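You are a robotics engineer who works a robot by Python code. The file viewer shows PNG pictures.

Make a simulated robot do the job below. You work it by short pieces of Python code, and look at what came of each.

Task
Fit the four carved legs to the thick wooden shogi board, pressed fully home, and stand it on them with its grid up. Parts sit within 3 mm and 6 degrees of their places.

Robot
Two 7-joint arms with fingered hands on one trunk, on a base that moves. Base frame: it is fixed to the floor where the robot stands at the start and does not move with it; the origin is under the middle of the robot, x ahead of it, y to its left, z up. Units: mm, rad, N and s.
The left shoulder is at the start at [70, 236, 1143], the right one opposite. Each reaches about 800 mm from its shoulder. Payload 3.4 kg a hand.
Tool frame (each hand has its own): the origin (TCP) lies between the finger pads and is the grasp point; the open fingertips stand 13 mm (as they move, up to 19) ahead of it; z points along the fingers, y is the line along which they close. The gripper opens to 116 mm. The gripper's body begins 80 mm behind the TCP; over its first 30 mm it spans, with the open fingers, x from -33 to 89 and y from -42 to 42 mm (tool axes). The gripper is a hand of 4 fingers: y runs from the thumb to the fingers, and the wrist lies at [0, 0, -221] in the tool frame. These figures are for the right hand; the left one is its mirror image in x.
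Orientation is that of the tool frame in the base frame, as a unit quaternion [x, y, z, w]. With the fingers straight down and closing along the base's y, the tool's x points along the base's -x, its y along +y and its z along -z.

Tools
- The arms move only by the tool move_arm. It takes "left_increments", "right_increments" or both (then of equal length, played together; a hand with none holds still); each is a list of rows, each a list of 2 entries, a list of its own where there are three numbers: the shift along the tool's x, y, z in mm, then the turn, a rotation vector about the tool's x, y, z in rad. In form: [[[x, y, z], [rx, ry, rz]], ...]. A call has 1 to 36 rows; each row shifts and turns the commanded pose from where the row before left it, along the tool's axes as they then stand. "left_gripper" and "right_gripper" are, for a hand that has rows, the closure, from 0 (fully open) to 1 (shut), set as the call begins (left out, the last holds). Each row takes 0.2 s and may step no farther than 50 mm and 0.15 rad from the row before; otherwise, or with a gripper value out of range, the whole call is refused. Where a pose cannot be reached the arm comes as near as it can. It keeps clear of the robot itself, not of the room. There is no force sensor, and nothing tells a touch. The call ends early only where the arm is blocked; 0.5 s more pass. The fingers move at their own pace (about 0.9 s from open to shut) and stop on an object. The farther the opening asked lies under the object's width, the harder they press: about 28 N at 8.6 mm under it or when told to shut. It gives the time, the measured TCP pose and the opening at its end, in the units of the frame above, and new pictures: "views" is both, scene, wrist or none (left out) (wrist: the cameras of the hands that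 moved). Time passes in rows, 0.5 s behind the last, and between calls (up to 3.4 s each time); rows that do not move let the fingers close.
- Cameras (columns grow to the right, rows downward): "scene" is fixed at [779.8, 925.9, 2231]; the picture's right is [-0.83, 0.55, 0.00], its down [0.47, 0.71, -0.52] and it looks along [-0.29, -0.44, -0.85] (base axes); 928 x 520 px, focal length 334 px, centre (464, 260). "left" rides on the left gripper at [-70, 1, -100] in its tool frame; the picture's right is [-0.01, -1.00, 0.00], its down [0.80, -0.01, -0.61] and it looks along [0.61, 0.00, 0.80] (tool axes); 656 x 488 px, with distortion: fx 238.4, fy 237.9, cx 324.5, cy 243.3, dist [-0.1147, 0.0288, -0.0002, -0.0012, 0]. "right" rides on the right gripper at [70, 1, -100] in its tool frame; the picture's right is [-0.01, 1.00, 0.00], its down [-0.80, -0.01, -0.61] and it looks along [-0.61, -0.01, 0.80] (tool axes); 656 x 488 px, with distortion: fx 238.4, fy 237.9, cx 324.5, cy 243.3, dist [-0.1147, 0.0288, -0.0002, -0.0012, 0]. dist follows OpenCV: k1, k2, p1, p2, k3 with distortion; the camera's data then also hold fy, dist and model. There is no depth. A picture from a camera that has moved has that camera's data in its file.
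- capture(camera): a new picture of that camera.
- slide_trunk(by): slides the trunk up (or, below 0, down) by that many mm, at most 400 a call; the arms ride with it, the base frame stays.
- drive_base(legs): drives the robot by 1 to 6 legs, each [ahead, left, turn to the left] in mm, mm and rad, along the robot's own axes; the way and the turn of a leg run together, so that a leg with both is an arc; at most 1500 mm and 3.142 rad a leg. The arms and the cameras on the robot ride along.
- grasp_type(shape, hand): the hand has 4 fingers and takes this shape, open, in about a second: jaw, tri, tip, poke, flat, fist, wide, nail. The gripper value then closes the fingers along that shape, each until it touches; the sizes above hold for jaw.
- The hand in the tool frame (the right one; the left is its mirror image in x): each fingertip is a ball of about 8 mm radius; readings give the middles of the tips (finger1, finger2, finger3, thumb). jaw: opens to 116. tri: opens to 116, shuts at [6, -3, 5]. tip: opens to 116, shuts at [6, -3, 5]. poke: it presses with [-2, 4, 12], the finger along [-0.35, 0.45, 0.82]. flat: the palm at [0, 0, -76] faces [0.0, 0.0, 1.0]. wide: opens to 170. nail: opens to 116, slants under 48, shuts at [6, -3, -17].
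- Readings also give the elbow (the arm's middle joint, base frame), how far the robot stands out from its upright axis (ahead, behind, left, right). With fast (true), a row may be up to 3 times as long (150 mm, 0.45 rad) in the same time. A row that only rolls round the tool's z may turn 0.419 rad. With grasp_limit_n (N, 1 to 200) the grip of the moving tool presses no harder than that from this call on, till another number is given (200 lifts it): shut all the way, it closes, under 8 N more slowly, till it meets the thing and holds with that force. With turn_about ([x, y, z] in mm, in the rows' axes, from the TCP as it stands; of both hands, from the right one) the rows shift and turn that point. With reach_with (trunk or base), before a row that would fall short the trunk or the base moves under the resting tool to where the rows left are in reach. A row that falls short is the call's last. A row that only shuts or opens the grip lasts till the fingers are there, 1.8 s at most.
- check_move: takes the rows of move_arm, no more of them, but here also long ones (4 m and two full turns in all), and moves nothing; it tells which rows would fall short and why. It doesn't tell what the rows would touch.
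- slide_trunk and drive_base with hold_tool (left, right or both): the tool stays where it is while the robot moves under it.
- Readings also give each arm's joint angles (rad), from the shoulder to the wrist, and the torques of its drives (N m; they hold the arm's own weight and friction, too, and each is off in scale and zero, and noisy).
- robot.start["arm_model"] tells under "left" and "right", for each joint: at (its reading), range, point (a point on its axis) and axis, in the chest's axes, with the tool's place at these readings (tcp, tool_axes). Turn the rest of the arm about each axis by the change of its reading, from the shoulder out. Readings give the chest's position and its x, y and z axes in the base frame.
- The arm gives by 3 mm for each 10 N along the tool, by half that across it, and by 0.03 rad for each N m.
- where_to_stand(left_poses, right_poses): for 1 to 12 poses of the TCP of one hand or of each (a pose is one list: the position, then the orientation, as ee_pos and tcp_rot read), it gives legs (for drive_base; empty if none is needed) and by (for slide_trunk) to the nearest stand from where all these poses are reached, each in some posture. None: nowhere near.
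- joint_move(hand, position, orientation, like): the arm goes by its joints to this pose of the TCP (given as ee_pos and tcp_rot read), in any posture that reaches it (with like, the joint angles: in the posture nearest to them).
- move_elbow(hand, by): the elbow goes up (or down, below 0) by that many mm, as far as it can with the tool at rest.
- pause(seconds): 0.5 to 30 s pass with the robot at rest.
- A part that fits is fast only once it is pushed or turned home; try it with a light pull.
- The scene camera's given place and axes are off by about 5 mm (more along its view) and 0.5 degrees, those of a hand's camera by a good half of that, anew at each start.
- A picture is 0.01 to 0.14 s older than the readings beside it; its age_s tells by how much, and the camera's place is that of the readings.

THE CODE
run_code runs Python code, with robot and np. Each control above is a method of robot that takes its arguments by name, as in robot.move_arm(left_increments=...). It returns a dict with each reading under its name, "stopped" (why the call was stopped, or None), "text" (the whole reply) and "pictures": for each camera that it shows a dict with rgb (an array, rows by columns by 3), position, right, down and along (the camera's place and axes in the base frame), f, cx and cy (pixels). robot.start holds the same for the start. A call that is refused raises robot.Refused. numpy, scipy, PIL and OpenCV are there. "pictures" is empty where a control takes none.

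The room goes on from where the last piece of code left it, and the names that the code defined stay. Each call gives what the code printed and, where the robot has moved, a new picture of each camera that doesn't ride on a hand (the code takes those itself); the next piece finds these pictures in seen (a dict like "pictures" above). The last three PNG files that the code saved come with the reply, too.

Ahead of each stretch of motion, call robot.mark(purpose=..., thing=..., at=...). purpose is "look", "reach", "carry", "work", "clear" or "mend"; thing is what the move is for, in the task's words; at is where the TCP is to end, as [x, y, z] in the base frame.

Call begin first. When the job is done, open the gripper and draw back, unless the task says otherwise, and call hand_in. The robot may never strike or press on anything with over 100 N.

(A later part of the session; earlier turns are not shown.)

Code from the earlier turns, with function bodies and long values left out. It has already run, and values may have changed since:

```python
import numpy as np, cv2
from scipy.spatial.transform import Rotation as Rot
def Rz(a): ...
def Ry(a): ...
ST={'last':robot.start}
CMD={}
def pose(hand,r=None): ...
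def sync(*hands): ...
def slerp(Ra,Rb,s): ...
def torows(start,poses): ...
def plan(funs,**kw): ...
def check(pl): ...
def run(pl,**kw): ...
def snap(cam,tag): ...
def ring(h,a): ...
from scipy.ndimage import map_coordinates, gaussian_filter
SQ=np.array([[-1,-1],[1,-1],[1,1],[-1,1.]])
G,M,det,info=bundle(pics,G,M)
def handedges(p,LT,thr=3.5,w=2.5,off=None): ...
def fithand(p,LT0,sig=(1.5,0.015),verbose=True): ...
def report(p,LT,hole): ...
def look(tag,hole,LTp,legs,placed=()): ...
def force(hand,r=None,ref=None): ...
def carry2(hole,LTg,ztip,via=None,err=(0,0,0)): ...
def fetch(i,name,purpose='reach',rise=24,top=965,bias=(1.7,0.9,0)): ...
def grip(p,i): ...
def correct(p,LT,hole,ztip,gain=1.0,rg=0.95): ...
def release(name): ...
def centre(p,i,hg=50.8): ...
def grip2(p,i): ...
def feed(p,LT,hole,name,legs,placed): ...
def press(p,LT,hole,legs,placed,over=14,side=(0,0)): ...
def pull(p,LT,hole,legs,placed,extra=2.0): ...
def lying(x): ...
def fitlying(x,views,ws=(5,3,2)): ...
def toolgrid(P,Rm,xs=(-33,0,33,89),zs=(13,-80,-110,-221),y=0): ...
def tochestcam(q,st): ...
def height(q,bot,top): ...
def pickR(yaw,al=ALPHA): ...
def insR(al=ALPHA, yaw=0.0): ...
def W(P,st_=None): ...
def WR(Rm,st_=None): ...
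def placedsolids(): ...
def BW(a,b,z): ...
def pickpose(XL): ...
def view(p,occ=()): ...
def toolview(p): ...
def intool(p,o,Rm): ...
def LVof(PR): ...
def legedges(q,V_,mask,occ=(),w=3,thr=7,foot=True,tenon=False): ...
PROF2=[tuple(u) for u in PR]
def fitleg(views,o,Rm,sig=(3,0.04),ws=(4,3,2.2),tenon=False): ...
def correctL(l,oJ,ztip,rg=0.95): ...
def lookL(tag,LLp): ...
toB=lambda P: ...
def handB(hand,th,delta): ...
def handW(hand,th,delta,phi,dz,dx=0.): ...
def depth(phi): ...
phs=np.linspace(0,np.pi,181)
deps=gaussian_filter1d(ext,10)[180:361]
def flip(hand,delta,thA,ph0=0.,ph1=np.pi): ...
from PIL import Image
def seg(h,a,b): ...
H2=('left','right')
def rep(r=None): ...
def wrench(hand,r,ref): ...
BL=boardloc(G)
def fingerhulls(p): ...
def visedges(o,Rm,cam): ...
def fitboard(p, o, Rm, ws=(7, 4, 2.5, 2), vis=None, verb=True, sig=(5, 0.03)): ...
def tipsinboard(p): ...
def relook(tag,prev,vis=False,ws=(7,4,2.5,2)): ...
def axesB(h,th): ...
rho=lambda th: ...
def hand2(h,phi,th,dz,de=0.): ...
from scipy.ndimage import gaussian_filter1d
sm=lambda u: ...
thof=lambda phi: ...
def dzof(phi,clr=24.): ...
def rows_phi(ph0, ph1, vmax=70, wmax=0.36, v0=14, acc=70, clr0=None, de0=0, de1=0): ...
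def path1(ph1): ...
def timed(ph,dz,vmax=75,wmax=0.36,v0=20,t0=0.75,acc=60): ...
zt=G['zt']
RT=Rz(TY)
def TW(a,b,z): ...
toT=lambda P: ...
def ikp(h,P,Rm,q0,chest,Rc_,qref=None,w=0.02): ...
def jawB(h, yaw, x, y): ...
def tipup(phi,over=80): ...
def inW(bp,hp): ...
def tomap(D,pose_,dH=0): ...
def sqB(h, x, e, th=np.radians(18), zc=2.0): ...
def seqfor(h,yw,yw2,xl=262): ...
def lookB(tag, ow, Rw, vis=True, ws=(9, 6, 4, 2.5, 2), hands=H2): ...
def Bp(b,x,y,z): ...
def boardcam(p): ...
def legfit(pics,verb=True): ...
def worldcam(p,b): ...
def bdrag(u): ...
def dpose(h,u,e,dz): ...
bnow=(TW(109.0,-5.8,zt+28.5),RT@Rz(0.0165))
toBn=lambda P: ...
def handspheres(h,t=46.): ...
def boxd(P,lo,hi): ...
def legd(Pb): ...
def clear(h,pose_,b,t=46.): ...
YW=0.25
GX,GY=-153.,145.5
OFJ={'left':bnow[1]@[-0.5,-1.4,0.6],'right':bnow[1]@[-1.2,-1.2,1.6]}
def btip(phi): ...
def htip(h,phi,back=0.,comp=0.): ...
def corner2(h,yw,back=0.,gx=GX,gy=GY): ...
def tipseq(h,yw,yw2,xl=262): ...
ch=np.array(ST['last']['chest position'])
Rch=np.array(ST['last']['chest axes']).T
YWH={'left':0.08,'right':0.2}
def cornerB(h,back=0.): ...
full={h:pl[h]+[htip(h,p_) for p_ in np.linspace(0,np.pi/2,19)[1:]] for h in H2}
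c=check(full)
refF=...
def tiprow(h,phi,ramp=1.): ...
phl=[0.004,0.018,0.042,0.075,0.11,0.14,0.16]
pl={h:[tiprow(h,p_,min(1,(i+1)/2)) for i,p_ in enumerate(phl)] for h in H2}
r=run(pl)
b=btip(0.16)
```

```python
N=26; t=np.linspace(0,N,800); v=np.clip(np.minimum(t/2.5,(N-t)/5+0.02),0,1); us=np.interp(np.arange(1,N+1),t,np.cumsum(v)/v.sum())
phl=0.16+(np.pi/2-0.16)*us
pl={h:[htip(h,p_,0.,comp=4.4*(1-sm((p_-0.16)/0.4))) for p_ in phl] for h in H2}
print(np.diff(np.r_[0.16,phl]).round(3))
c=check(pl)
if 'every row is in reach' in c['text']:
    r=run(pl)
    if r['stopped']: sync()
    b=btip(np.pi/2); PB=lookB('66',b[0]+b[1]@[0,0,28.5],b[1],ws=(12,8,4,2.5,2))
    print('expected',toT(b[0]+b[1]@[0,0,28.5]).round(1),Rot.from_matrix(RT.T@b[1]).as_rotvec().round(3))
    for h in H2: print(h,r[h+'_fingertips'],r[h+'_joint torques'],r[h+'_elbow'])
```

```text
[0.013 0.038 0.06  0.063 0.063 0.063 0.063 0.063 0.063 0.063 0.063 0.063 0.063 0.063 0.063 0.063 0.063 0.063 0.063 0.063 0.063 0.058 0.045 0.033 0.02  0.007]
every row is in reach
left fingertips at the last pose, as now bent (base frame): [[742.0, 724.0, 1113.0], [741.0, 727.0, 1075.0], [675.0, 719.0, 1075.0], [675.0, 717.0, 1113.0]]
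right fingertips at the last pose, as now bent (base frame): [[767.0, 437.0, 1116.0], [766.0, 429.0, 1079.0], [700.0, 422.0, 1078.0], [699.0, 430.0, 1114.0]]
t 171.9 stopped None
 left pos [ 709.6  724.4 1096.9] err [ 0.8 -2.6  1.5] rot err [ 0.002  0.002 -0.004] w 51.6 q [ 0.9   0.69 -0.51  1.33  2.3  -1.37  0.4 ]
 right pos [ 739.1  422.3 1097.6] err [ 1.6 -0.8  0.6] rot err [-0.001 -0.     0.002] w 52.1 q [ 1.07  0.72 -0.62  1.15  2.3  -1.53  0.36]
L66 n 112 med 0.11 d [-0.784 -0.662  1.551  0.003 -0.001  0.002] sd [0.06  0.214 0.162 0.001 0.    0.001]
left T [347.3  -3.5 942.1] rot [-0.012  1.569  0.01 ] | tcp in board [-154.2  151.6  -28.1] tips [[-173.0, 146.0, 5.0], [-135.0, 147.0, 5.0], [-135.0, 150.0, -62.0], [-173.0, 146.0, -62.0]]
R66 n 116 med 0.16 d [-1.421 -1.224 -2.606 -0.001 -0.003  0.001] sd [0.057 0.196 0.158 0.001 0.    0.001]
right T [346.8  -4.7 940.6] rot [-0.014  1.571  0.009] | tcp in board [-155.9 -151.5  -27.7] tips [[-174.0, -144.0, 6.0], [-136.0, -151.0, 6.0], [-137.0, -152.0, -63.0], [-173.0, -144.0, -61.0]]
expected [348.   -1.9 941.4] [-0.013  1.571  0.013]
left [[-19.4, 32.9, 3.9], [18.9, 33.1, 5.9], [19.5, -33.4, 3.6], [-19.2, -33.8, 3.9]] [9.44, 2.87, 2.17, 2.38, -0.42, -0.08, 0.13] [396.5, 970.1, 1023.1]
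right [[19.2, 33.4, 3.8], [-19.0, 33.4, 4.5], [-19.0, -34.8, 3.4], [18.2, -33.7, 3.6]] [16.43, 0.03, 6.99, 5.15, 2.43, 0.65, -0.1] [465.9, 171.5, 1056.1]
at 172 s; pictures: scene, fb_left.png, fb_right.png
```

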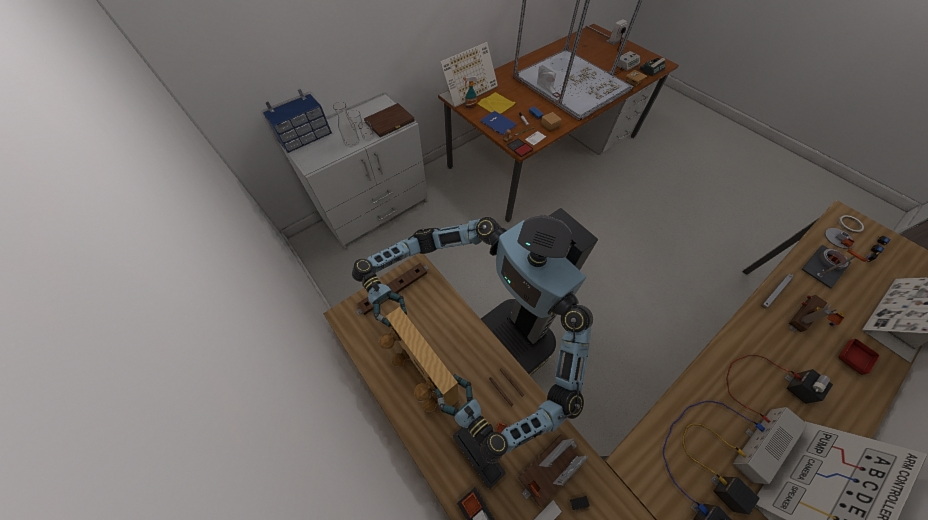

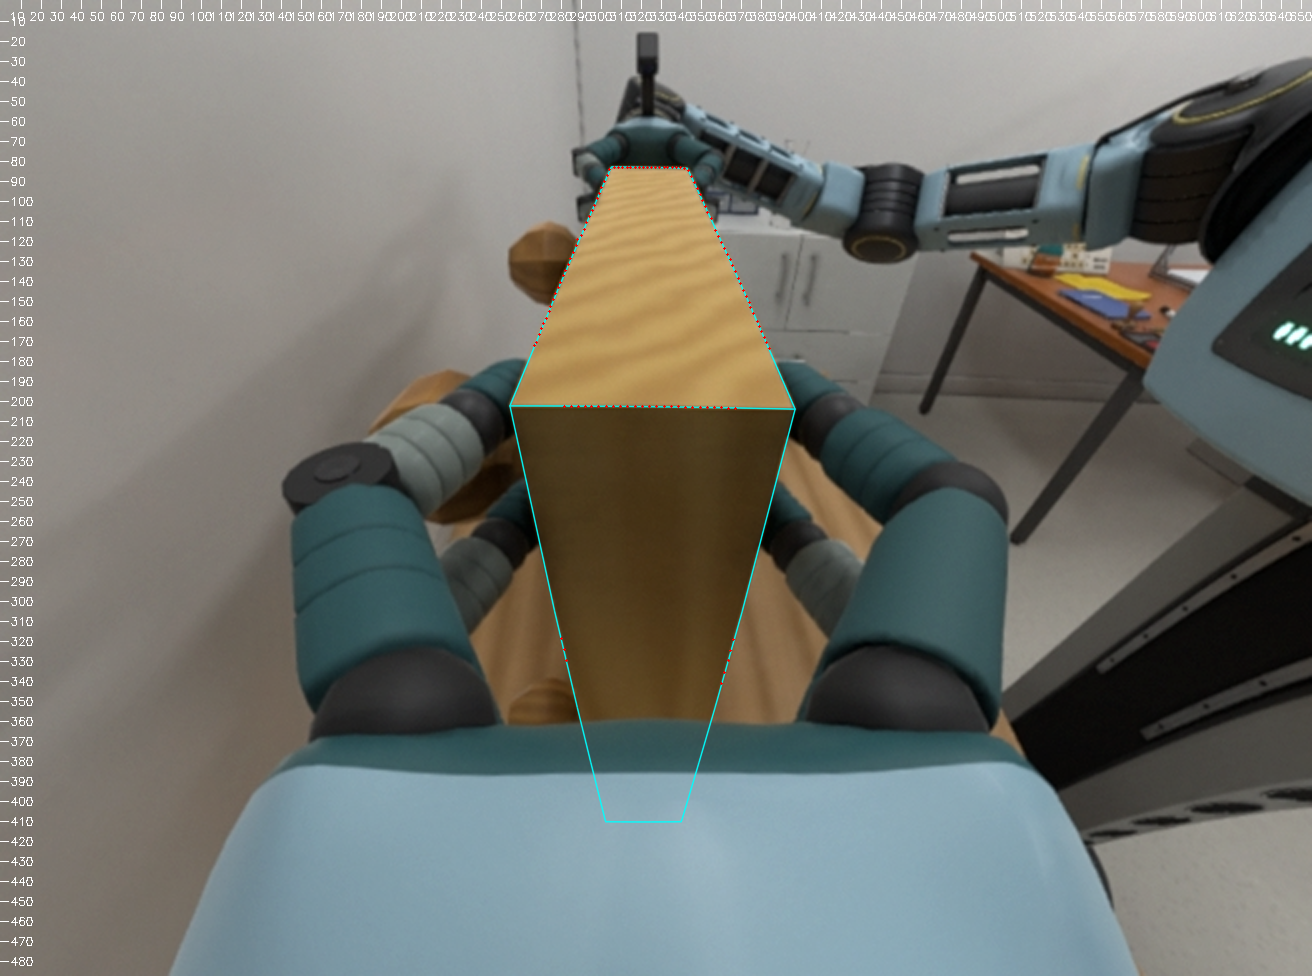

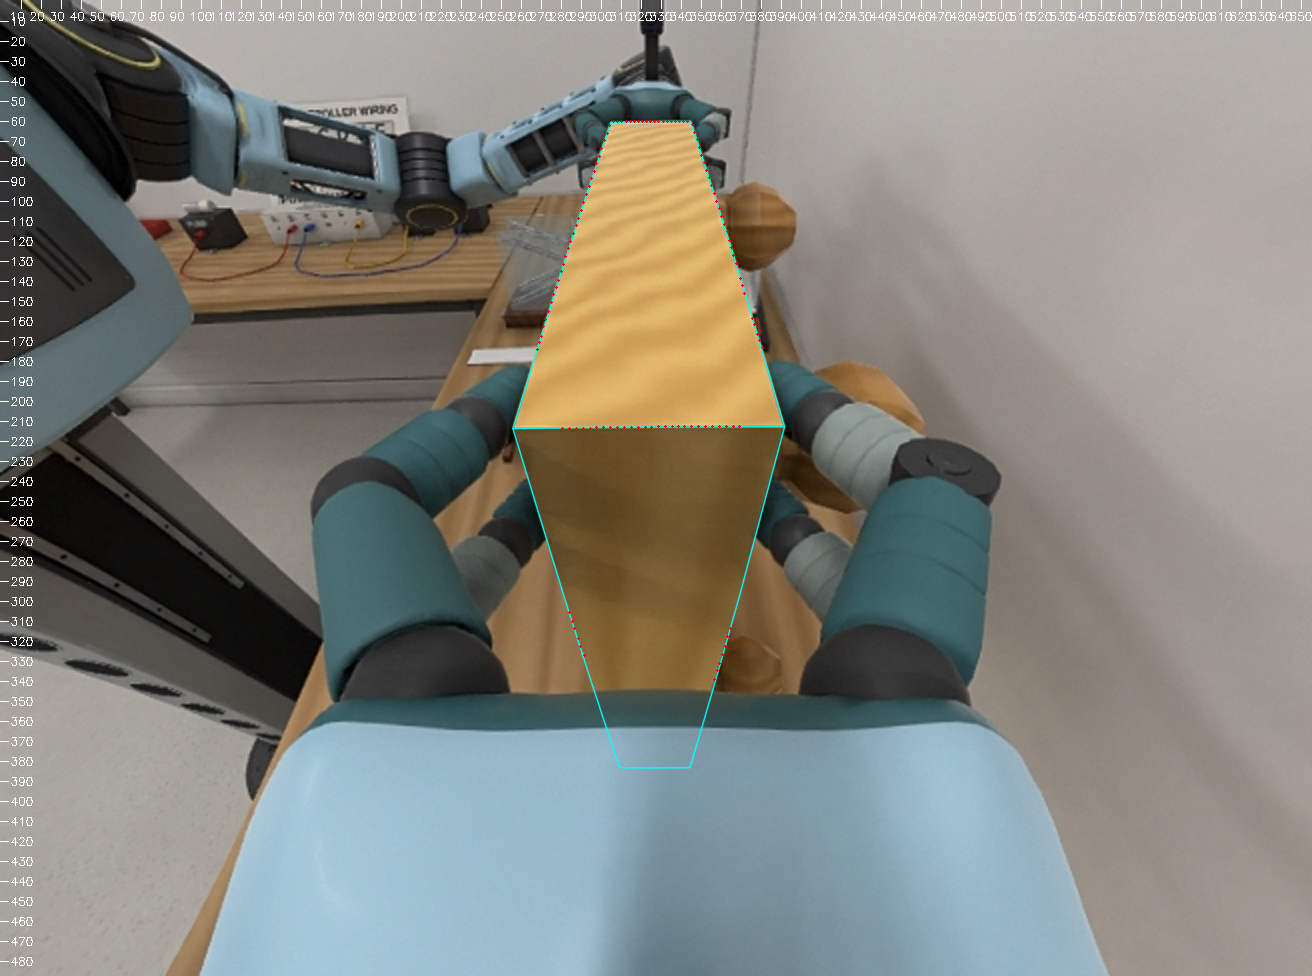

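```python
bv=(TW(318.6,-4.1,941.4),RT@Rz(0.014)@Ry(np.pi/2)); YW2=0.05; GY2=131.
def slidef(h):
    P0,R0_=CMD[h]; y0=150.7-19*np.sin(YWH[h])
    Ps,Rs=inW(bv,jawB(h,YWH[h],GX,y0)); dP=P0-Ps
    def f(s):
        x=GX*(1-s); y=y0+(155-y0)*sm(s/0.15)+(GY2-155)*sm((s-0.52)/0.48); yw=YWH[h]+(YW2-YWH[h])*sm(s/0.6)
        P,Rm=inW(bv,jawB(h,yw,x,y)); return P+dP*(1-sm(s/0.3)),Rm
    return f
pl=plan({h:slidef(h) for h in H2},vmax=20)
for h in H2: print(np.array([bv[1].T@(p-bv[0]) for p,_ in pl[h]]).round().T); print(np.array([clear(h,p,bv,47) for p in pl[h]]).round().T)
c=check(pl)
if 'every row is in reach' in c['text']:
    robot.mark(purpose='reach',thing='shogi board (the middle of its sides)',at=[float(v) for v in pl['right'][-1][0]])
    r=run({h:[CMD[h]] for h in H2},left_gripper=1-78/116,right_gripper=1-78/116)
    print([r[h+'_fingertips'] for h in H2])
    PB=lookB('67',bv[0]+bv[1]@[0,0,28.5],bv[1],vis=False)
    tp=np.array([tipsinboard(PB[h])[:,2] for h in H2]); gap=np.abs(tp+28.5)-28.5-8; print('gaps',gap.round(1))
    if gap.min()>4 and not r['stopped']:
        r=run(pl); refF=r
        if r['stopped']: sync()
        PB=lookB('68',bv[0]+bv[1]@[0,0,28.5],bv[1])
```

```text
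[[-150. -140. -123. -105.  -86.  -67.  -49.  -32.  -15.   -4.   -0.]
 [ 155.  158.  160.  160.  160.  159.  153.  145.  138.  136.  136.]
 [   0.    0.    0.   -0.   -0.    0.    0.    0.    0.    0.    0.]]
[[286. 275. 258. 238. 218. 199. 180. 163. 147. 136. 132.]
 [  9.   9.   9.   9.   9.   9.   9.   9.   9.   9.   9.]
 [  9.  11.  12.  10.  14.  24.  33.  44.  58.  68.  72.]
 [171. 160. 143. 126. 109.  94.  85.  81.  80.  78.  77.]]
[[-152. -141. -124. -105.  -86.  -67.  -49.  -32.  -15.   -4.   -0.]
 [-152. -156. -159. -160. -160. -159. -153. -145. -138. -136. -136.]
 [   0.    0.    0.   -0.   -0.   -0.    0.   -0.   -0.   -0.   -0.]]
[[303. 292. 270. 246. 221. 199. 180. 163. 147. 136. 132.]
 [  9.   9.   9.   9.   9.   9.   9.   9.   9.   9.   9.]
 [  8.  12.  11.   9.  14.  24.  33.  44.  58.  68.  72.]
 [292. 280. 257. 231. 205. 183. 167. 153. 137. 127. 123.]]
every row is in reach
left fingertips at the last pose, as now bent (base frame): [[743.0, 706.0, 959.0], [743.0, 707.0, 921.0], [676.0, 702.0, 921.0], [676.0, 700.0, 959.0]]
right fingertips at the last pose, as now bent (base frame): [[766.0, 449.0, 961.0], [766.0, 448.0, 923.0], [699.0, 441.0, 923.0], [699.0, 443.0, 960.0]]
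t 174.0 stopped None
 left pos [ 706.8  725.2 1094. ] err [-2.  -1.8 -1.4] rot err [-0.     0.004 -0.004] w 80.0 q [ 0.89  0.69 -0.5   1.34  2.3  -1.36  0.39]
 right pos [ 736.1  425.  1098.6] err [-1.4  1.9  1.6] rot err [ 0.002 -0.003  0.003] w 76.4 q [ 1.06  0.72 -0.62  1.17  2.3  -1.53  0.36]
[[[-18.7, 47.1, 4.8], [19.5, 47.6, 4.9], [19.1, -47.3, 4.8], [-18.2, -48.1, 4.7]], [[19.6, 47.0, 5.3], [-19.3, 47.4, 4.8], [-19.2, -47.0, 4.6], [18.1, -46.8, 3.5]]]
L67 n 175 med 0.15 d [-1.955 -0.04   0.477  0.001 -0.003  0.001] sd [0.051 0.135 0.091 0.    0.    0.001]
left T [347.1  -4.3 943.3] rot [-0.013  1.57   0.008] | tcp in board [-150.9  152.6  -30.3] tips [[-169.0, 146.0, 17.0], [-131.0, 149.0, 17.0], [-132.0, 149.0, -78.0], [-169.0, 146.0, -78.0]]
R67 n 165 med 0.1 d [ 0.397 -0.877 -0.772 -0.    -0.002  0.002] sd [0.052 0.157 0.092 0.    0.    0.001]
right T [346.2  -4.4 941.9] rot [-0.012  1.572  0.009] | tcp in board [-155.7 -148.1  -29.6] tips [[-174.0, -139.0, 17.0], [-136.0, -147.0, 18.0], [-136.0, -148.0, -76.0], [-173.0, -141.0, -77.0]]
gaps [[ 8.8  9.2 12.7 13.4]
 [ 9.3  9.9 11.5 11.5]]
t 176.6 stopped None
 left pos [709.7 706.5 940.6] err [-0.8 -2.  -1. ] rot err [ 0.003  0.001 -0.003] w 80.1 q [ 0.69  0.56 -0.55  1.12  2.26 -1.38  0.02]
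 right pos [733.7 439.4 939.8] err [-2.3  1.1 -1.8] rot err [ 0.001 -0.004  0.013] w 76.4 q [ 0.8   0.56 -0.61  0.91  2.33 -1.55 -0.07]
L68 n 27 med 0.04 d [-0.025  0.62   0.468  0.003  0.001  0.001] sd [4.993 3.37  0.672 0.022 0.002 0.001]
left T [347.7  -4.2 941.4] rot [-0.008  1.57   0.009] | tcp in board [  0.8 133.7 -29.9] tips [[-18.0, 128.0, 17.0], [21.0, 130.0, 18.0], [20.0, 130.0, -77.0], [-17.0, 128.0, -78.0]]
R68 n 35 med 0.07 d [-0.001 -0.027 -0.028  0.    -0.002  0.001] sd [4.995 3.378 0.674 0.022 0.002 0.001]
right T [347.1  -3.7 941.4] rot [-0.013  1.572  0.009] | tcp in board [   2.8 -134.5  -31. ] tips [[-17.0, -128.0, 16.0], [22.0, -130.0, 16.0], [22.0, -131.0, -78.0], [-15.0, -131.0, -78.0]]
at 177 s; pictures: scene, fb_left.png, fb_right.png
```

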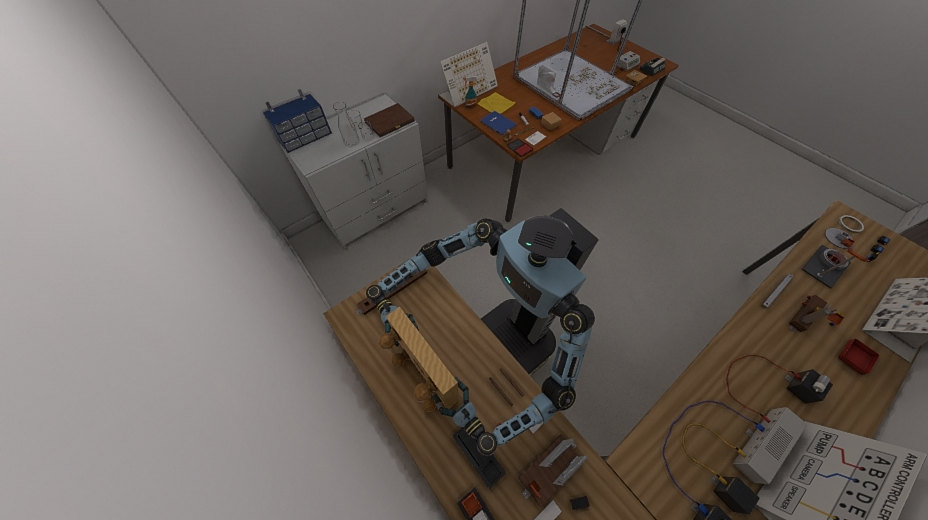

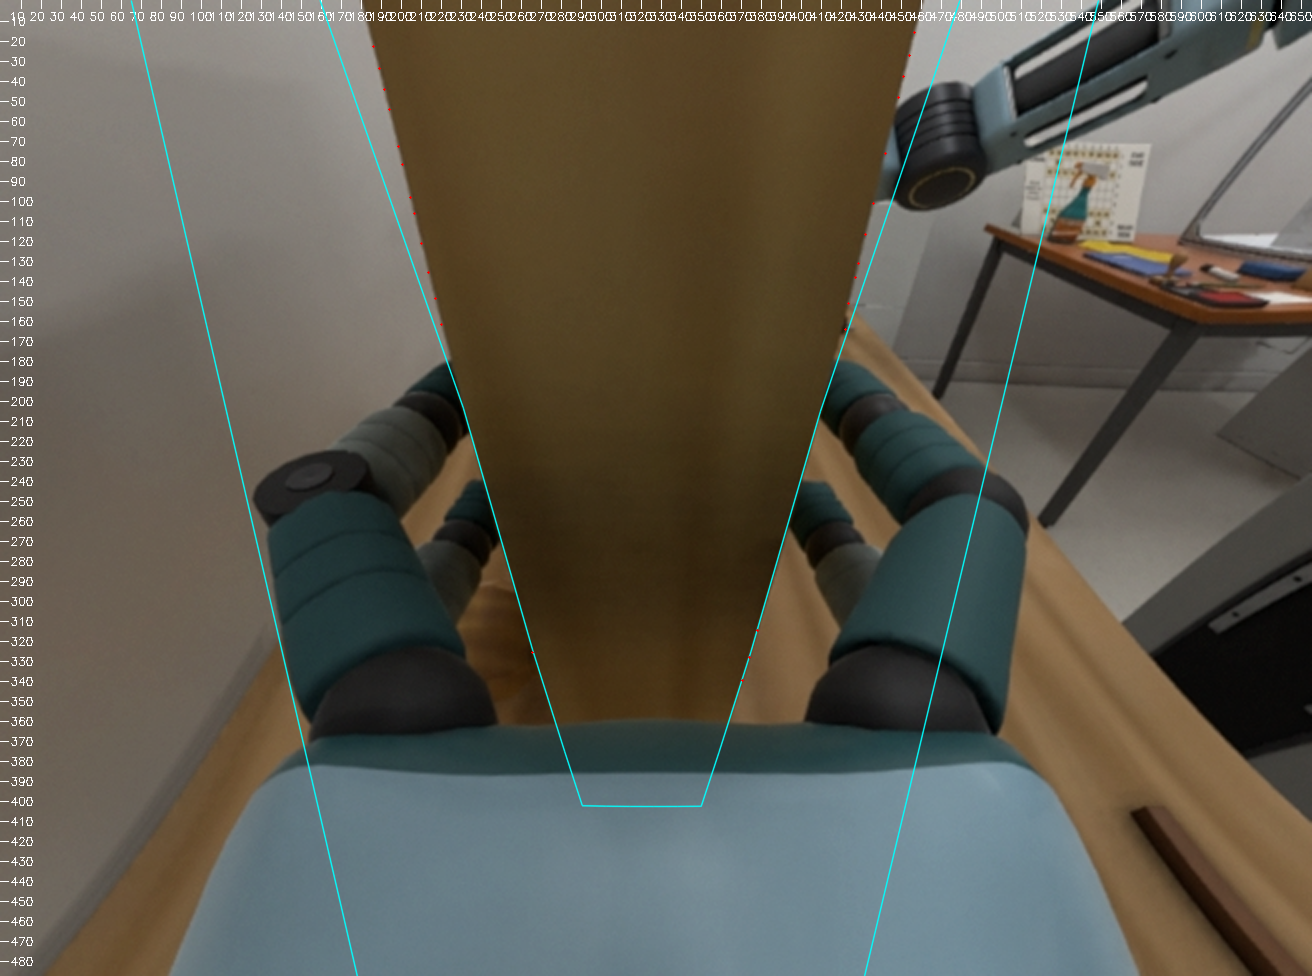

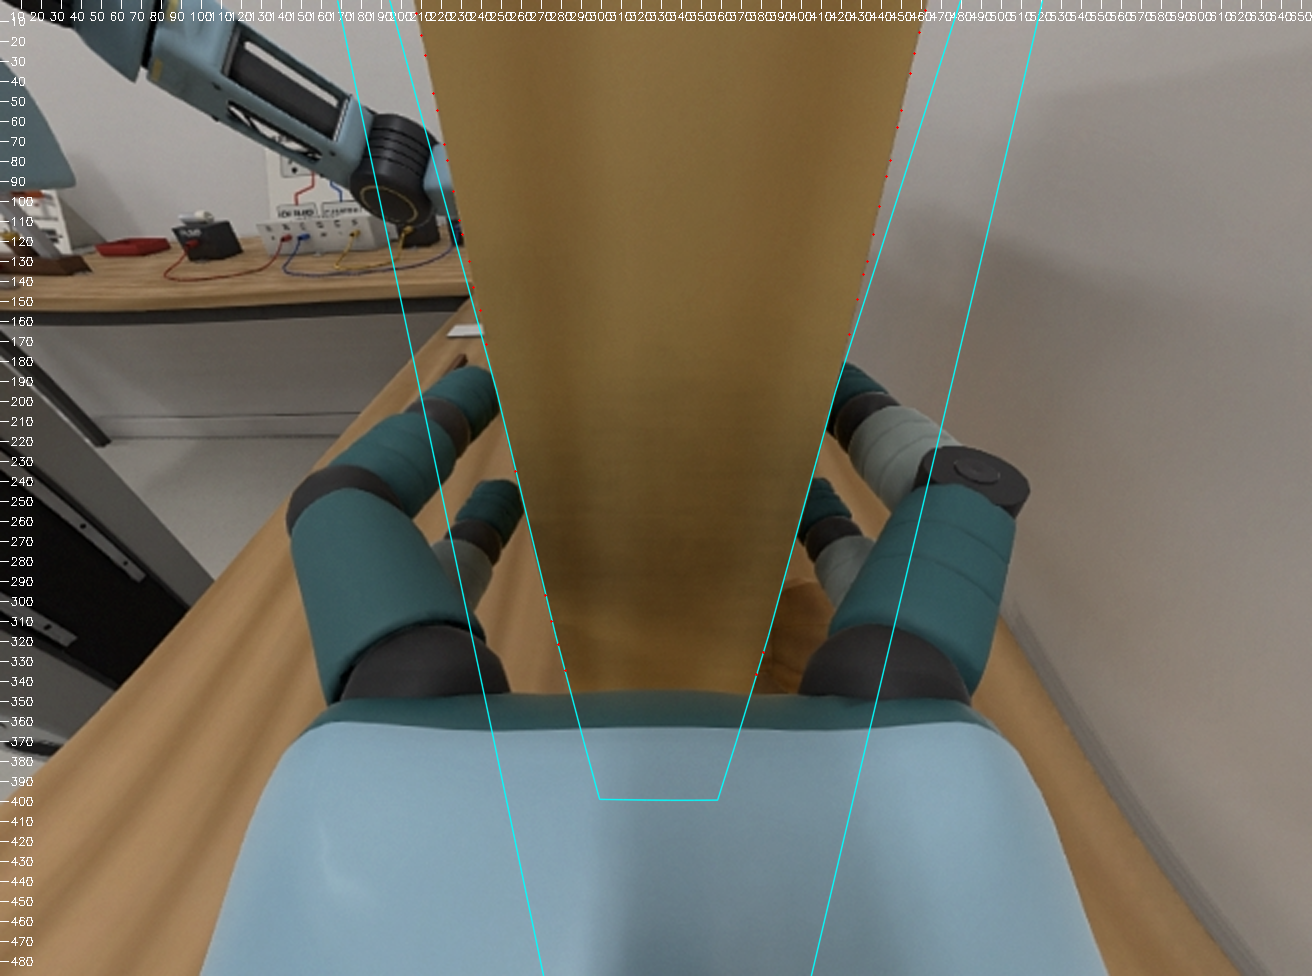

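```python
cor={'left':np.array([-1.8,0.5,1.4]),'right':np.array([-3.5,-0.5,2.3])}
pl={h:[(CMD[h][0]+bv[1]@cor[h],CMD[h][1])]*7 for h in H2}
r=run(pl,left_gripper=1.0,right_gripper=1.0); print([r[h+'_fingertips'] for h in H2]); refG=r
PA={h:snap(h,h[0].upper()+'69') for h in H2}
GRIP={h:(bv[1].T@(CMD[h][0]-bv[0]),bv[1].T@CMD[h][1]) for h in H2}
print(GRIP['left'][0],GRIP['right'][0])
ptsC=np.r_[BL[:4],BL[24:28],np.concatenate([np.array([a*G['hx'],b*G['hy'],0.])+ring(hh,aa) for a,b in SQ for hh,aa in PROF2 if hh>=0])]+[0,0,28.5]
dep3=np.array([-(ptsC@Ry(p_).T)[:,2].min() for p_ in phs]); print(dep3[90::10].round(1))
ex3=np.r_[2*dep3[0]-dep3[40:0:-1],dep3,2*dep3[-1]-dep3[-2:-42:-1]]; dsm3=gaussian_filter1d(ex3,6)[40:-40]; print((dsm3-dep3)[90::10].round(1))
XL,YL=275.,2.
def b2(u,clr):
    phi=np.pi/2*(1+u); w=sm(u)
    return TW(318.6+(XL-318.6)*w,-4.1+(YL+4.1)*w,zt+np.interp(phi,phs,dsm3)+clr),RT@Rz(0.014)@Ry(phi)
fullp={h:[inW(b2(u,20),GRIP[h]) for u in np.linspace(0,1,13)]+[inW(b2(1,-3),GRIP[h])] for h in H2}
for h in H2: fullp[h].append((fullp[h][-1][0]-fullp[h][-1][1][:,2]*55,fullp[h][-1][1]))
c=check(fullp)
for h in H2: print(h,np.array([clear(h,p,b2(1,0),47) for p in fullp[h][-3:]]).round())
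```

```text
t 178.2 stopped None
 left pos [709.6 707.  942.4] err [-2.3 -2.1 -1. ] rot err [ 0.005  0.001 -0.001] w 51.2 q [ 0.7   0.56 -0.54  1.12  2.26 -1.39  0.02]
 right pos [736.2 439.3 943.7] err [-2.2  1.3 -1.4] rot err [-0.001 -0.005  0.007] w 52.0 q [ 0.82  0.56 -0.61  0.9   2.32 -1.55 -0.06]
[[[-19.3, 34.2, 4.7], [18.9, 34.0, 5.1], [19.2, -33.1, 4.5], [-19.2, -33.2, 4.1]], [[19.1, 34.5, 4.1], [-18.8, 32.9, 5.3], [-18.8, -34.4, 4.5], [18.2, -34.2, 4.5]]]
[ -2.035 136.194   1.4  ] [  -3.735 -136.194    2.3  ]
[182.  184.2 180.8 172.  170.  165.  155.  140.3 121.4  98.7]
[ 1.4 -0.9 -0.9  1.7 -0.4 -0.9 -0.8 -0.8 -0.6  0. ]
every row is in reach
left fingertips at the last pose, as now bent (base frame): [[684.0, 762.0, 819.0], [647.0, 761.0, 819.0], [647.0, 761.0, 886.0], [685.0, 763.0, 886.0]]
right fingertips at the last pose, as now bent (base frame): [[720.0, 396.0, 820.0], [683.0, 391.0, 820.0], [682.0, 391.0, 887.0], [719.0, 396.0, 888.0]]
left [[42. -9. 69. 53.]
 [19.  5. 70. 30.]
 [19. 14. 90.  3.]]
right [[41. -9. 67. 49.]
 [18.  4. 68. 28.]
 [18. 14. 88. 21.]]
at 178 s; pictures: scene
```

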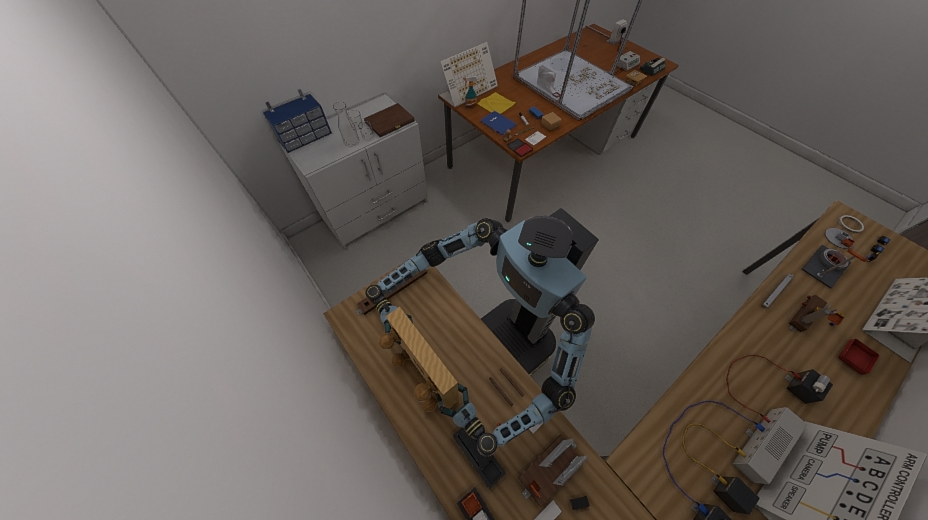

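```python
OFW={'left':RT@[1.4,0,1.2],'right':RT@[2.3,0,1.8]}
GRIP={h:(bv[1].T@(CMD[h][0]-OFW[h]-bv[0]),bv[1].T@CMD[h][1]) for h in H2}
XL,YL=264.,-3.
def h2(h,b): P,Rm=inW(b,GRIP[h]); return P+OFW[h],Rm
pl={h:[h2(h,(bv[0]+[0,0,dz],bv[1])) for dz in (2,6,12,18,21.4)] for h in H2}
robot.mark(purpose='carry',thing='shogi board (turn it onto its legs)',at=[float(v) for v in h2('right',b2(1,0))[0]])
r=run(pl)
if r['stopped']: sync()
PA2={h:snap(h,h[0].upper()+'70') for h in H2}
for h in H2: print(h,r[h+'_fingertips'],(RT.T@force(h,ref=refG)).round(1))
def cmp(PA,PB_,name):
    rows=[np.hstack([PA[h]['rgb'],PB_[h]['rgb']]) for h in H2]
    Image.fromarray(np.clip(np.vstack(rows).astype(float)*1.5,0,255).astype(np.uint8)).save(name)
cmp(PA,PA2,'cmp.png')
def texshift(a,b,box):
    g=lambda p:(lambda z:gaussian_filter(z,1.5)-gaussian_filter(z,12))(np.log(p['rgb'].astype(float).mean(2)+5))
    A,B_=g(a),g(b); x0,y0,x1,y1=box; T_=A[y0:y1,x0:x1].astype(np.float32)
    m=cv2.matchTemplate(B_[y0-20:y1+20,x0-8:x1+8].astype(np.float32),T_,cv2.TM_CCOEFF_NORMED); k=np.unravel_index(m.argmax(),m.shape); return k[1]-8,k[0]-20,round(float(m.max()),2)
print(texshift(PA['left'],PA2['left'],(232,285,275,352)),texshift(PA['right'],PA2['right'],(378,283,420,340)))
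```

```text
t 180.6 stopped None
 left pos [710.1 708.4 964.8] err [-1.8 -0.7 -0. ] rot err [ 0.005  0.005 -0.005] w 51.2 q [ 0.7   0.61 -0.56  1.21  2.29 -1.35  0.09]
 right pos [734.7 441.7 967.2] err [-3.7  3.7  0.7] rot err [-0.002  0.     0.002] w 52.0 q [ 0.8   0.61 -0.58  1.03  2.33 -1.51  0.03]
left [[-19.3, 34.2, 4.7], [18.9, 34.0, 5.1], [19.2, -33.1, 4.5], [-19.2, -33.2, 4.1]] [ 2.3 -3.6 16.4]
right [[19.1, 34.5, 4.1], [-18.8, 32.9, 5.3], [-18.8, -34.4, 4.5], [18.2, -34.2, 4.5]] [-3.9  1.8 17. ]
(np.int64(0), np.int64(0), 0.93) (np.int64(0), np.int64(0), 0.98)
at 181 s; pictures: scene, cmp.png
```

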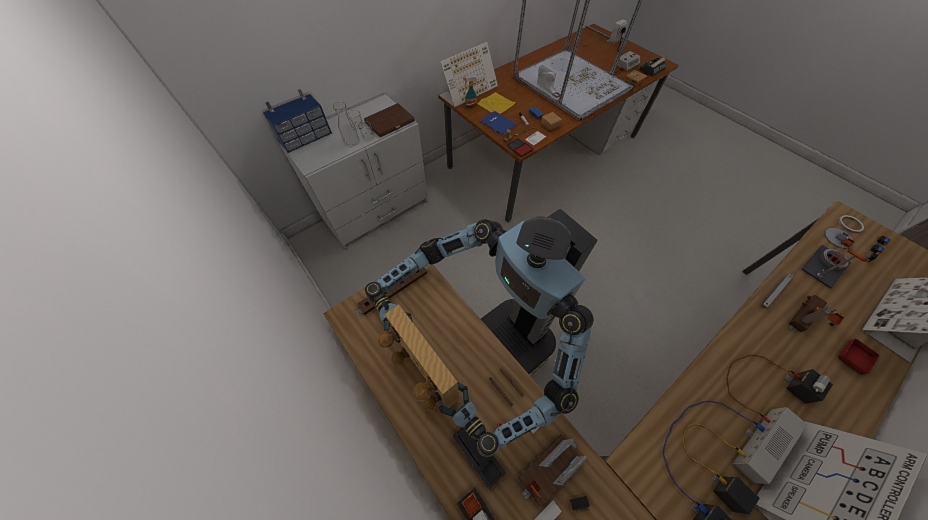

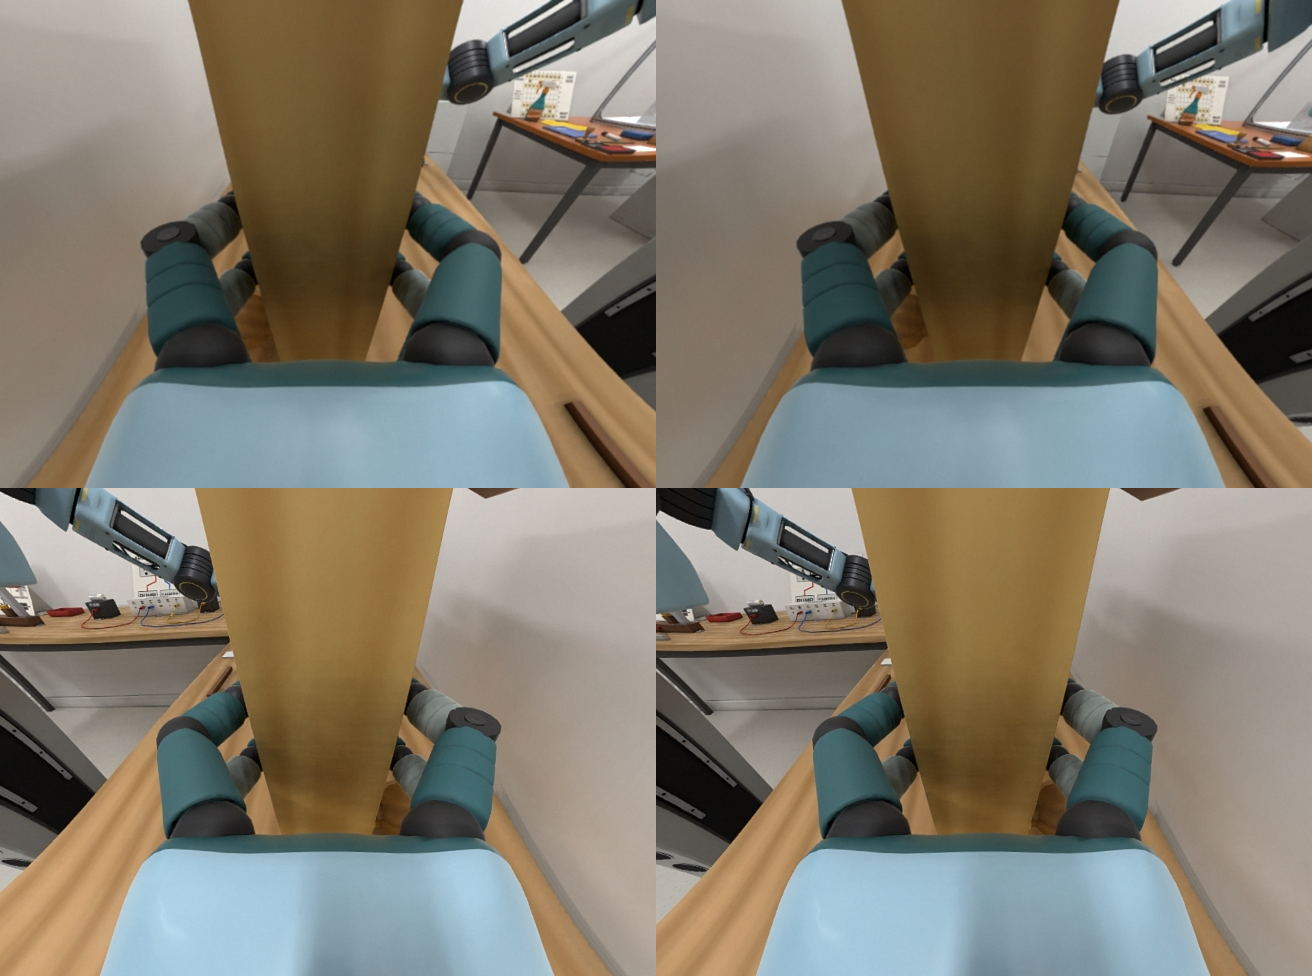

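```python
N=24; t=np.linspace(0,N,800); v=np.clip(np.minimum(t/3,(N-t)/5+0.02),0,1); us=np.interp(np.arange(1,N+1),t,np.cumsum(v)/v.sum())
pl={h:[h2(h,b2(u,20-6*sm((u-0.8)/0.2))) for u in us] for h in H2}
print(np.array([toT(p) for p,_ in pl['left']]).round().T)
c=check(pl)
if 'every row is in reach' in c['text']:
    r=run(pl)
    if r['stopped']: sync()
    PA3={h:snap(h,h[0].upper()+'71') for h in H2}
    for h in H2: print(h,r[h+'_fingertips'],r[h+'_joint torques'],r[h+'_elbow'])
    cmp(PA2,PA3,'cmp.png')
    b=b2(1,14); PB=lookB('71b',b[0]+b[1]@[0,0,28.5],b[1],vis=False); print('expected',toT(b[0]+b[1]@[0,0,28.5]).round(1))
    for h in H2: print(h,Rot.from_matrix(b[1].T@PB[h]['bw'][1]).as_rotvec().round(3))
```

```text
[[318. 318. 317. 316. 314. 311. 308. 305. 301. 298. 294. 290. 286. 282. 278. 275. 272. 269. 267. 265. 265. 264. 264. 264.]
 [132. 132. 132. 132. 132. 132. 132. 132. 132. 133. 133. 133. 133. 133. 133. 133. 133. 133. 133. 133. 133. 133. 133. 133.]
 [965. 965. 965. 965. 963. 961. 958. 956. 953. 952. 950. 947. 944. 940. 935. 928. 921. 913. 903. 892. 884. 878. 875. 873.]]
every row is in reach
left fingertips at the last pose, as now bent (base frame): [[676.0, 701.0, 838.0], [638.0, 700.0, 838.0], [639.0, 701.0, 905.0], [676.0, 702.0, 905.0]]
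right fingertips at the last pose, as now bent (base frame): [[702.0, 444.0, 840.0], [664.0, 439.0, 841.0], [664.0, 439.0, 908.0], [701.0, 444.0, 908.0]]
t 186.6 stopped None
 left pos [657.  704.7 872.3] err [-1.2 -1.2 -1.1] rot err [ 0.006  0.004 -0.003] w 50.6 q [ 0.59  0.68 -0.78  1.16  2.52 -1.34  1.33]
 right pos [684.5 438.4 873. ] err [-1.3  3.5 -1. ] rot err [ 0.003 -0.003  0.012] w 50.1 q [ 0.67  0.63 -0.74  0.95  2.48 -1.54  1.31]
left [[-19.0, 36.7, 4.7], [19.1, 37.0, 3.5], [19.3, -30.5, 4.3], [-19.2, -30.2, 4.3]] [17.64, 1.88, 9.63, 7.93, 4.35, -1.26, 0.04] [350.4, 958.5, 964.5]
right [[19.3, 36.8, 5.4], [-18.9, 36.8, 4.7], [-18.6, -29.6, 2.9], [17.5, -29.8, 2.5]] [18.23, 2.99, 9.68, 7.36, 4.8, -1.41, -0.13] [421.2, 187.8, 968.5]
numpy/_core/fromnumeric.py:3860: RuntimeWarning: Mean of empty slice.
  return _methods._mean(a, axis=axis, dtype=dtype,
numpy/_core/_methods.py:144: RuntimeWarning: invalid value encountered in scalar divide
  ret = ret.dtype.type(ret / rcount)
L71b n 0 med nan d [0. 0. 0. 0. 0. 0.] sd [5.   5.   5.   0.03 0.03 0.03]
left T [264.   -3.  843.7] rot [-0.022  3.142  0.   ] | tcp in board [ -1.5 135.4 -28.6] tips [[-20.0, 130.0, 8.0], [18.0, 133.0, 8.0], [18.0, 132.0, -59.0], [-21.0, 130.0, -59.0]]
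R71b n 30 med 0.05 d [ 0.058  1.705  1.331  0.009 -0.007  0.003] sd [4.993 3.394 0.587 0.022 0.002 0.002]
right T [264.   -1.7 842. ] rot [ 0.033 -3.138 -0.013] | tcp in board [  -1.4 -133.9  -32.2] tips [[-21.0, -128.0, 5.0], [17.0, -131.0, 5.0], [18.0, -132.0, -62.0], [-19.0, -130.0, -62.0]]
expected [264.   -3.  843.7]
left [ 0.  0. -0.]
right [-0.009  0.004 -0.007]
at 187 s; pictures: scene, cmp.png
```

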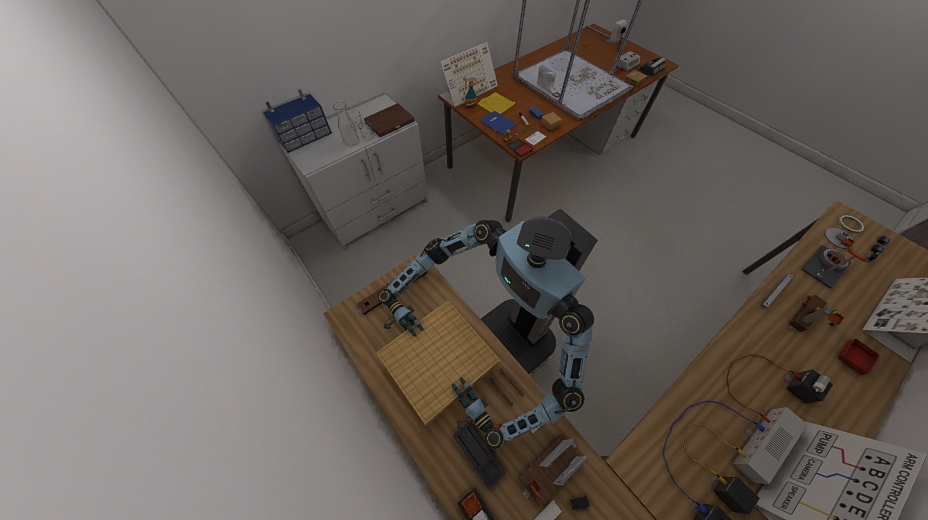

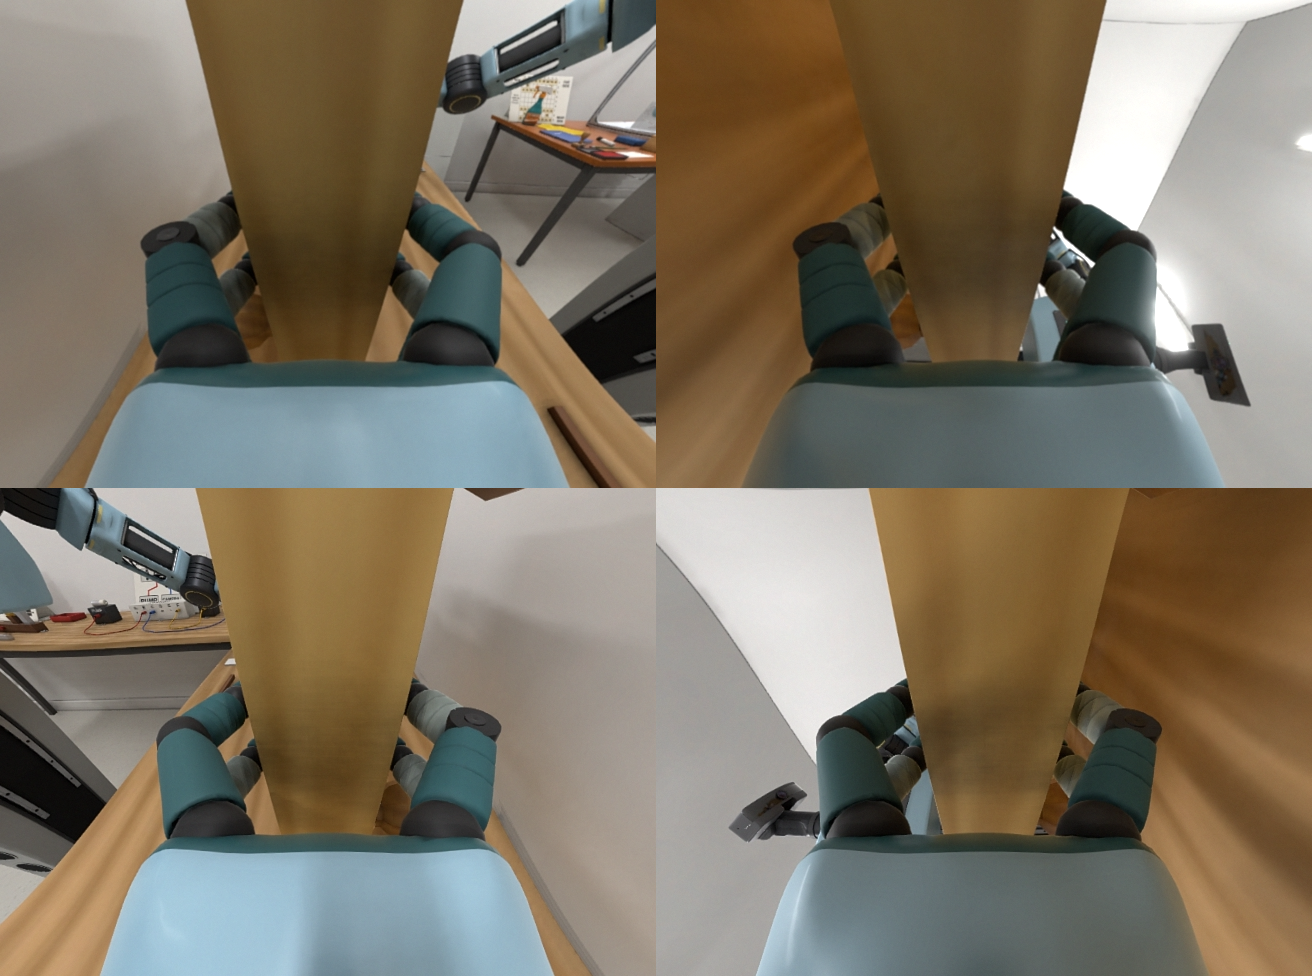

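```python
refH=ST['last']
pl={h:[h2(h,b2(1,c_)) for c_ in (12,8.5,5.5,3,1,-0.5,-1.2)] for h in H2}
r=run(pl)
if r['stopped']: sync()
for h in H2: print(h,r[h+'_fingertips'],(RT.T@force(h,ref=refH)).round(1))
```

```text
t 188.3 stopped None
 left pos [658.2 703.2 861.6] err [ 0.  -2.7  3.4] rot err [ 0.003  0.    -0.002] w 50.8 q [ 0.6   0.64 -0.78  1.1   2.51 -1.37  1.3 ]
 right pos [684.5 437.1 862.6] err [-1.3  2.2  3.8] rot err [ 0.003 -0.007  0.007] w 50.1 q [ 0.68  0.6  -0.74  0.88  2.46 -1.57  1.27]
left [[-18.3, 37.0, 5.0], [19.1, 36.0, 3.7], [19.6, -31.3, 3.9], [-18.8, -30.9, 3.5]] [ -2.    0.4 -14.9]
right [[19.3, 36.8, 5.4], [-18.9, 36.8, 4.7], [-18.6, -29.6, 2.9], [18.8, -29.8, 3.7]] [ -2.8   3.9 -11. ]
at 188 s; pictures: scene
```

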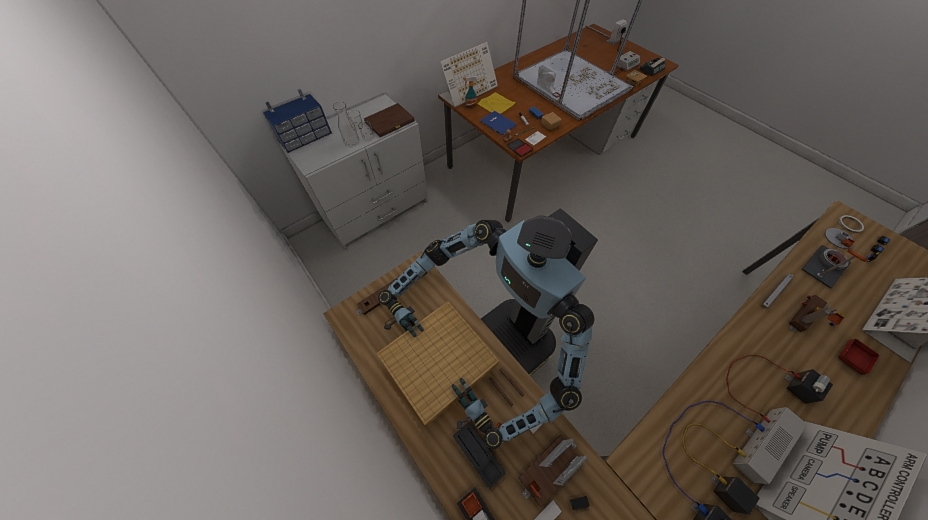

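```python
bf=b2(1,0)
pl={h:[(CMD[h][0]-CMD[h][1][:,2]*d+[0,0,dz],CMD[h][1]) for d,dz in ((5,0.5),(18,1),(35,1.5),(51,4),(60,7))] for h in H2}
for h in H2: print(h,np.array([clear(h,p,bf,47) for p in pl[h]]).round().T)
c=check(pl)
robot.mark(purpose='clear',thing='shogi board',at=[float(v) for v in pl['right'][-1][0]])
r=run({h:[CMD[h]] for h in H2},left_gripper=1-78/116,right_gripper=1-78/116)
print([r[h+'_fingertips'] for h in H2])
ok=all(min(abs(t[1]) for t in r[h+'_fingertips'])>44 for h in H2) and all(abs(pose(h)[0][2]-858.3)<4.5 for h in H2)
if ok and 'every row is in reach' in c['text']:
    r=run(pl)
    if r['stopped']: sync()
    PB=lookB('72',bf[0]+bf[1]@[0,0,28.5],bf[1],vis=False)
    for h in H2: Image.fromarray(np.clip(PB[h]['rgb']*1.4,0,255).astype(np.uint8)).resize((1312,976),Image.LANCZOS).save(h[0]+'72.png')
    legfit([PB['left'],PB['right']])
```

```text
left [[24. 25. 25. 28. 31.]
 [ 9.  8.  8. 11. 17.]
 [71. 74. 80. 87. 92.]
 [37. 34. 26. 17.  8.]]
right [[25. 25. 26. 28. 31.]
 [ 8.  8.  7. 11. 17.]
 [69. 72. 78. 85. 90.]
 [31. 29. 29. 31. 34.]]
every row is in reach
left fingertips at the last pose, as now bent (base frame): [[674.0, 761.0, 828.0], [636.0, 761.0, 828.0], [636.0, 761.0, 895.0], [674.0, 762.0, 895.0]]
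right fingertips at the last pose, as now bent (base frame): [[711.0, 386.0, 829.0], [674.0, 380.0, 829.0], [673.0, 379.0, 896.0], [710.0, 385.0, 896.0]]
t 190.4 stopped None
 left pos [657.7 703.4 858.3] err [-0.5 -2.5  0.1] rot err [ 0.003  0.003 -0.002] w 79.7 q [ 0.61  0.63 -0.78  1.06  2.5  -1.38  1.29]
 right pos [683.3 437.9 859.7] err [-2.5  3.   0.9] rot err [ 0.005 -0.004  0.004] w 79.3 q [ 0.69  0.58 -0.75  0.84  2.46 -1.58  1.26]
[[[-19.4, 46.8, 5.3], [19.4, 46.9, 4.9], [19.2, -47.0, 5.1], [-19.2, -47.3, 5.1]], [[19.7, 46.8, 4.9], [-19.0, 47.4, 5.5], [-19.2, -48.1, 5.5], [18.2, -47.0, 5.0]]]
t 191.9 stopped None
 left pos [655.5 765.7 865. ] err [-0.  -0.2 -0.2] rot err [ 0.003  0.003 -0.002] w 79.7 q [ 0.64  0.68 -0.74  0.94  2.52 -1.54  1.28]
 right pos [692.9 376.6 866.2] err [-1.5  1.   0.4] rot err [ 0.005 -0.004  0.004] w 79.3 q [ 0.79  0.57 -0.73  0.58  2.43 -1.79  1.21]
L72 n 41 med 0.1 d [-0.034 -0.556  0.631 -0.004 -0.004 -0.001] sd [4.993 3.451 0.599 0.021 0.003 0.001]
left T [264.   -3.6 830.2] rot [ 0.028 -3.141 -0.006] | tcp in board [ -6.5 196.9 -34.5] tips [[-26.0, 191.0, 12.0], [13.0, 193.0, 12.0], [13.0, 193.0, -82.0], [-26.0, 191.0, -82.0]]
R72 n 54 med 0.11 d [-0.09  -0.299 -1.783 -0.    -0.004  0.002] sd [4.993 3.453 0.572 0.021 0.002 0.001]
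right T [264.   -4.8 830. ] rot [ 0.028 -3.14   0.001] | tcp in board [  -4.9 -193.8  -35.1] tips [[-25.0, -188.0, 12.0], [14.0, -189.0, 12.0], [15.0, -189.0, -83.0], [-22.0, -188.0, -82.0]]
leg (-1, -1) offset [0.38 2.51 0.67] sd [0.08 1.17 0.47] [40]
leg (1, -1) offset [-0.6  -0.39  1.6 ] sd [1.34 1.21 0.32] [3, 11]
leg (1, 1) offset [-0.55 -1.05  2.  ] sd [0.74 0.67 0.22] [12, 8]
leg (-1, 1) offset [-1.25 -3.3   0.62] sd [0.05 0.28 0.11] [30, 12]
at 192 s; pictures: scene, l72.png, r72.png
```

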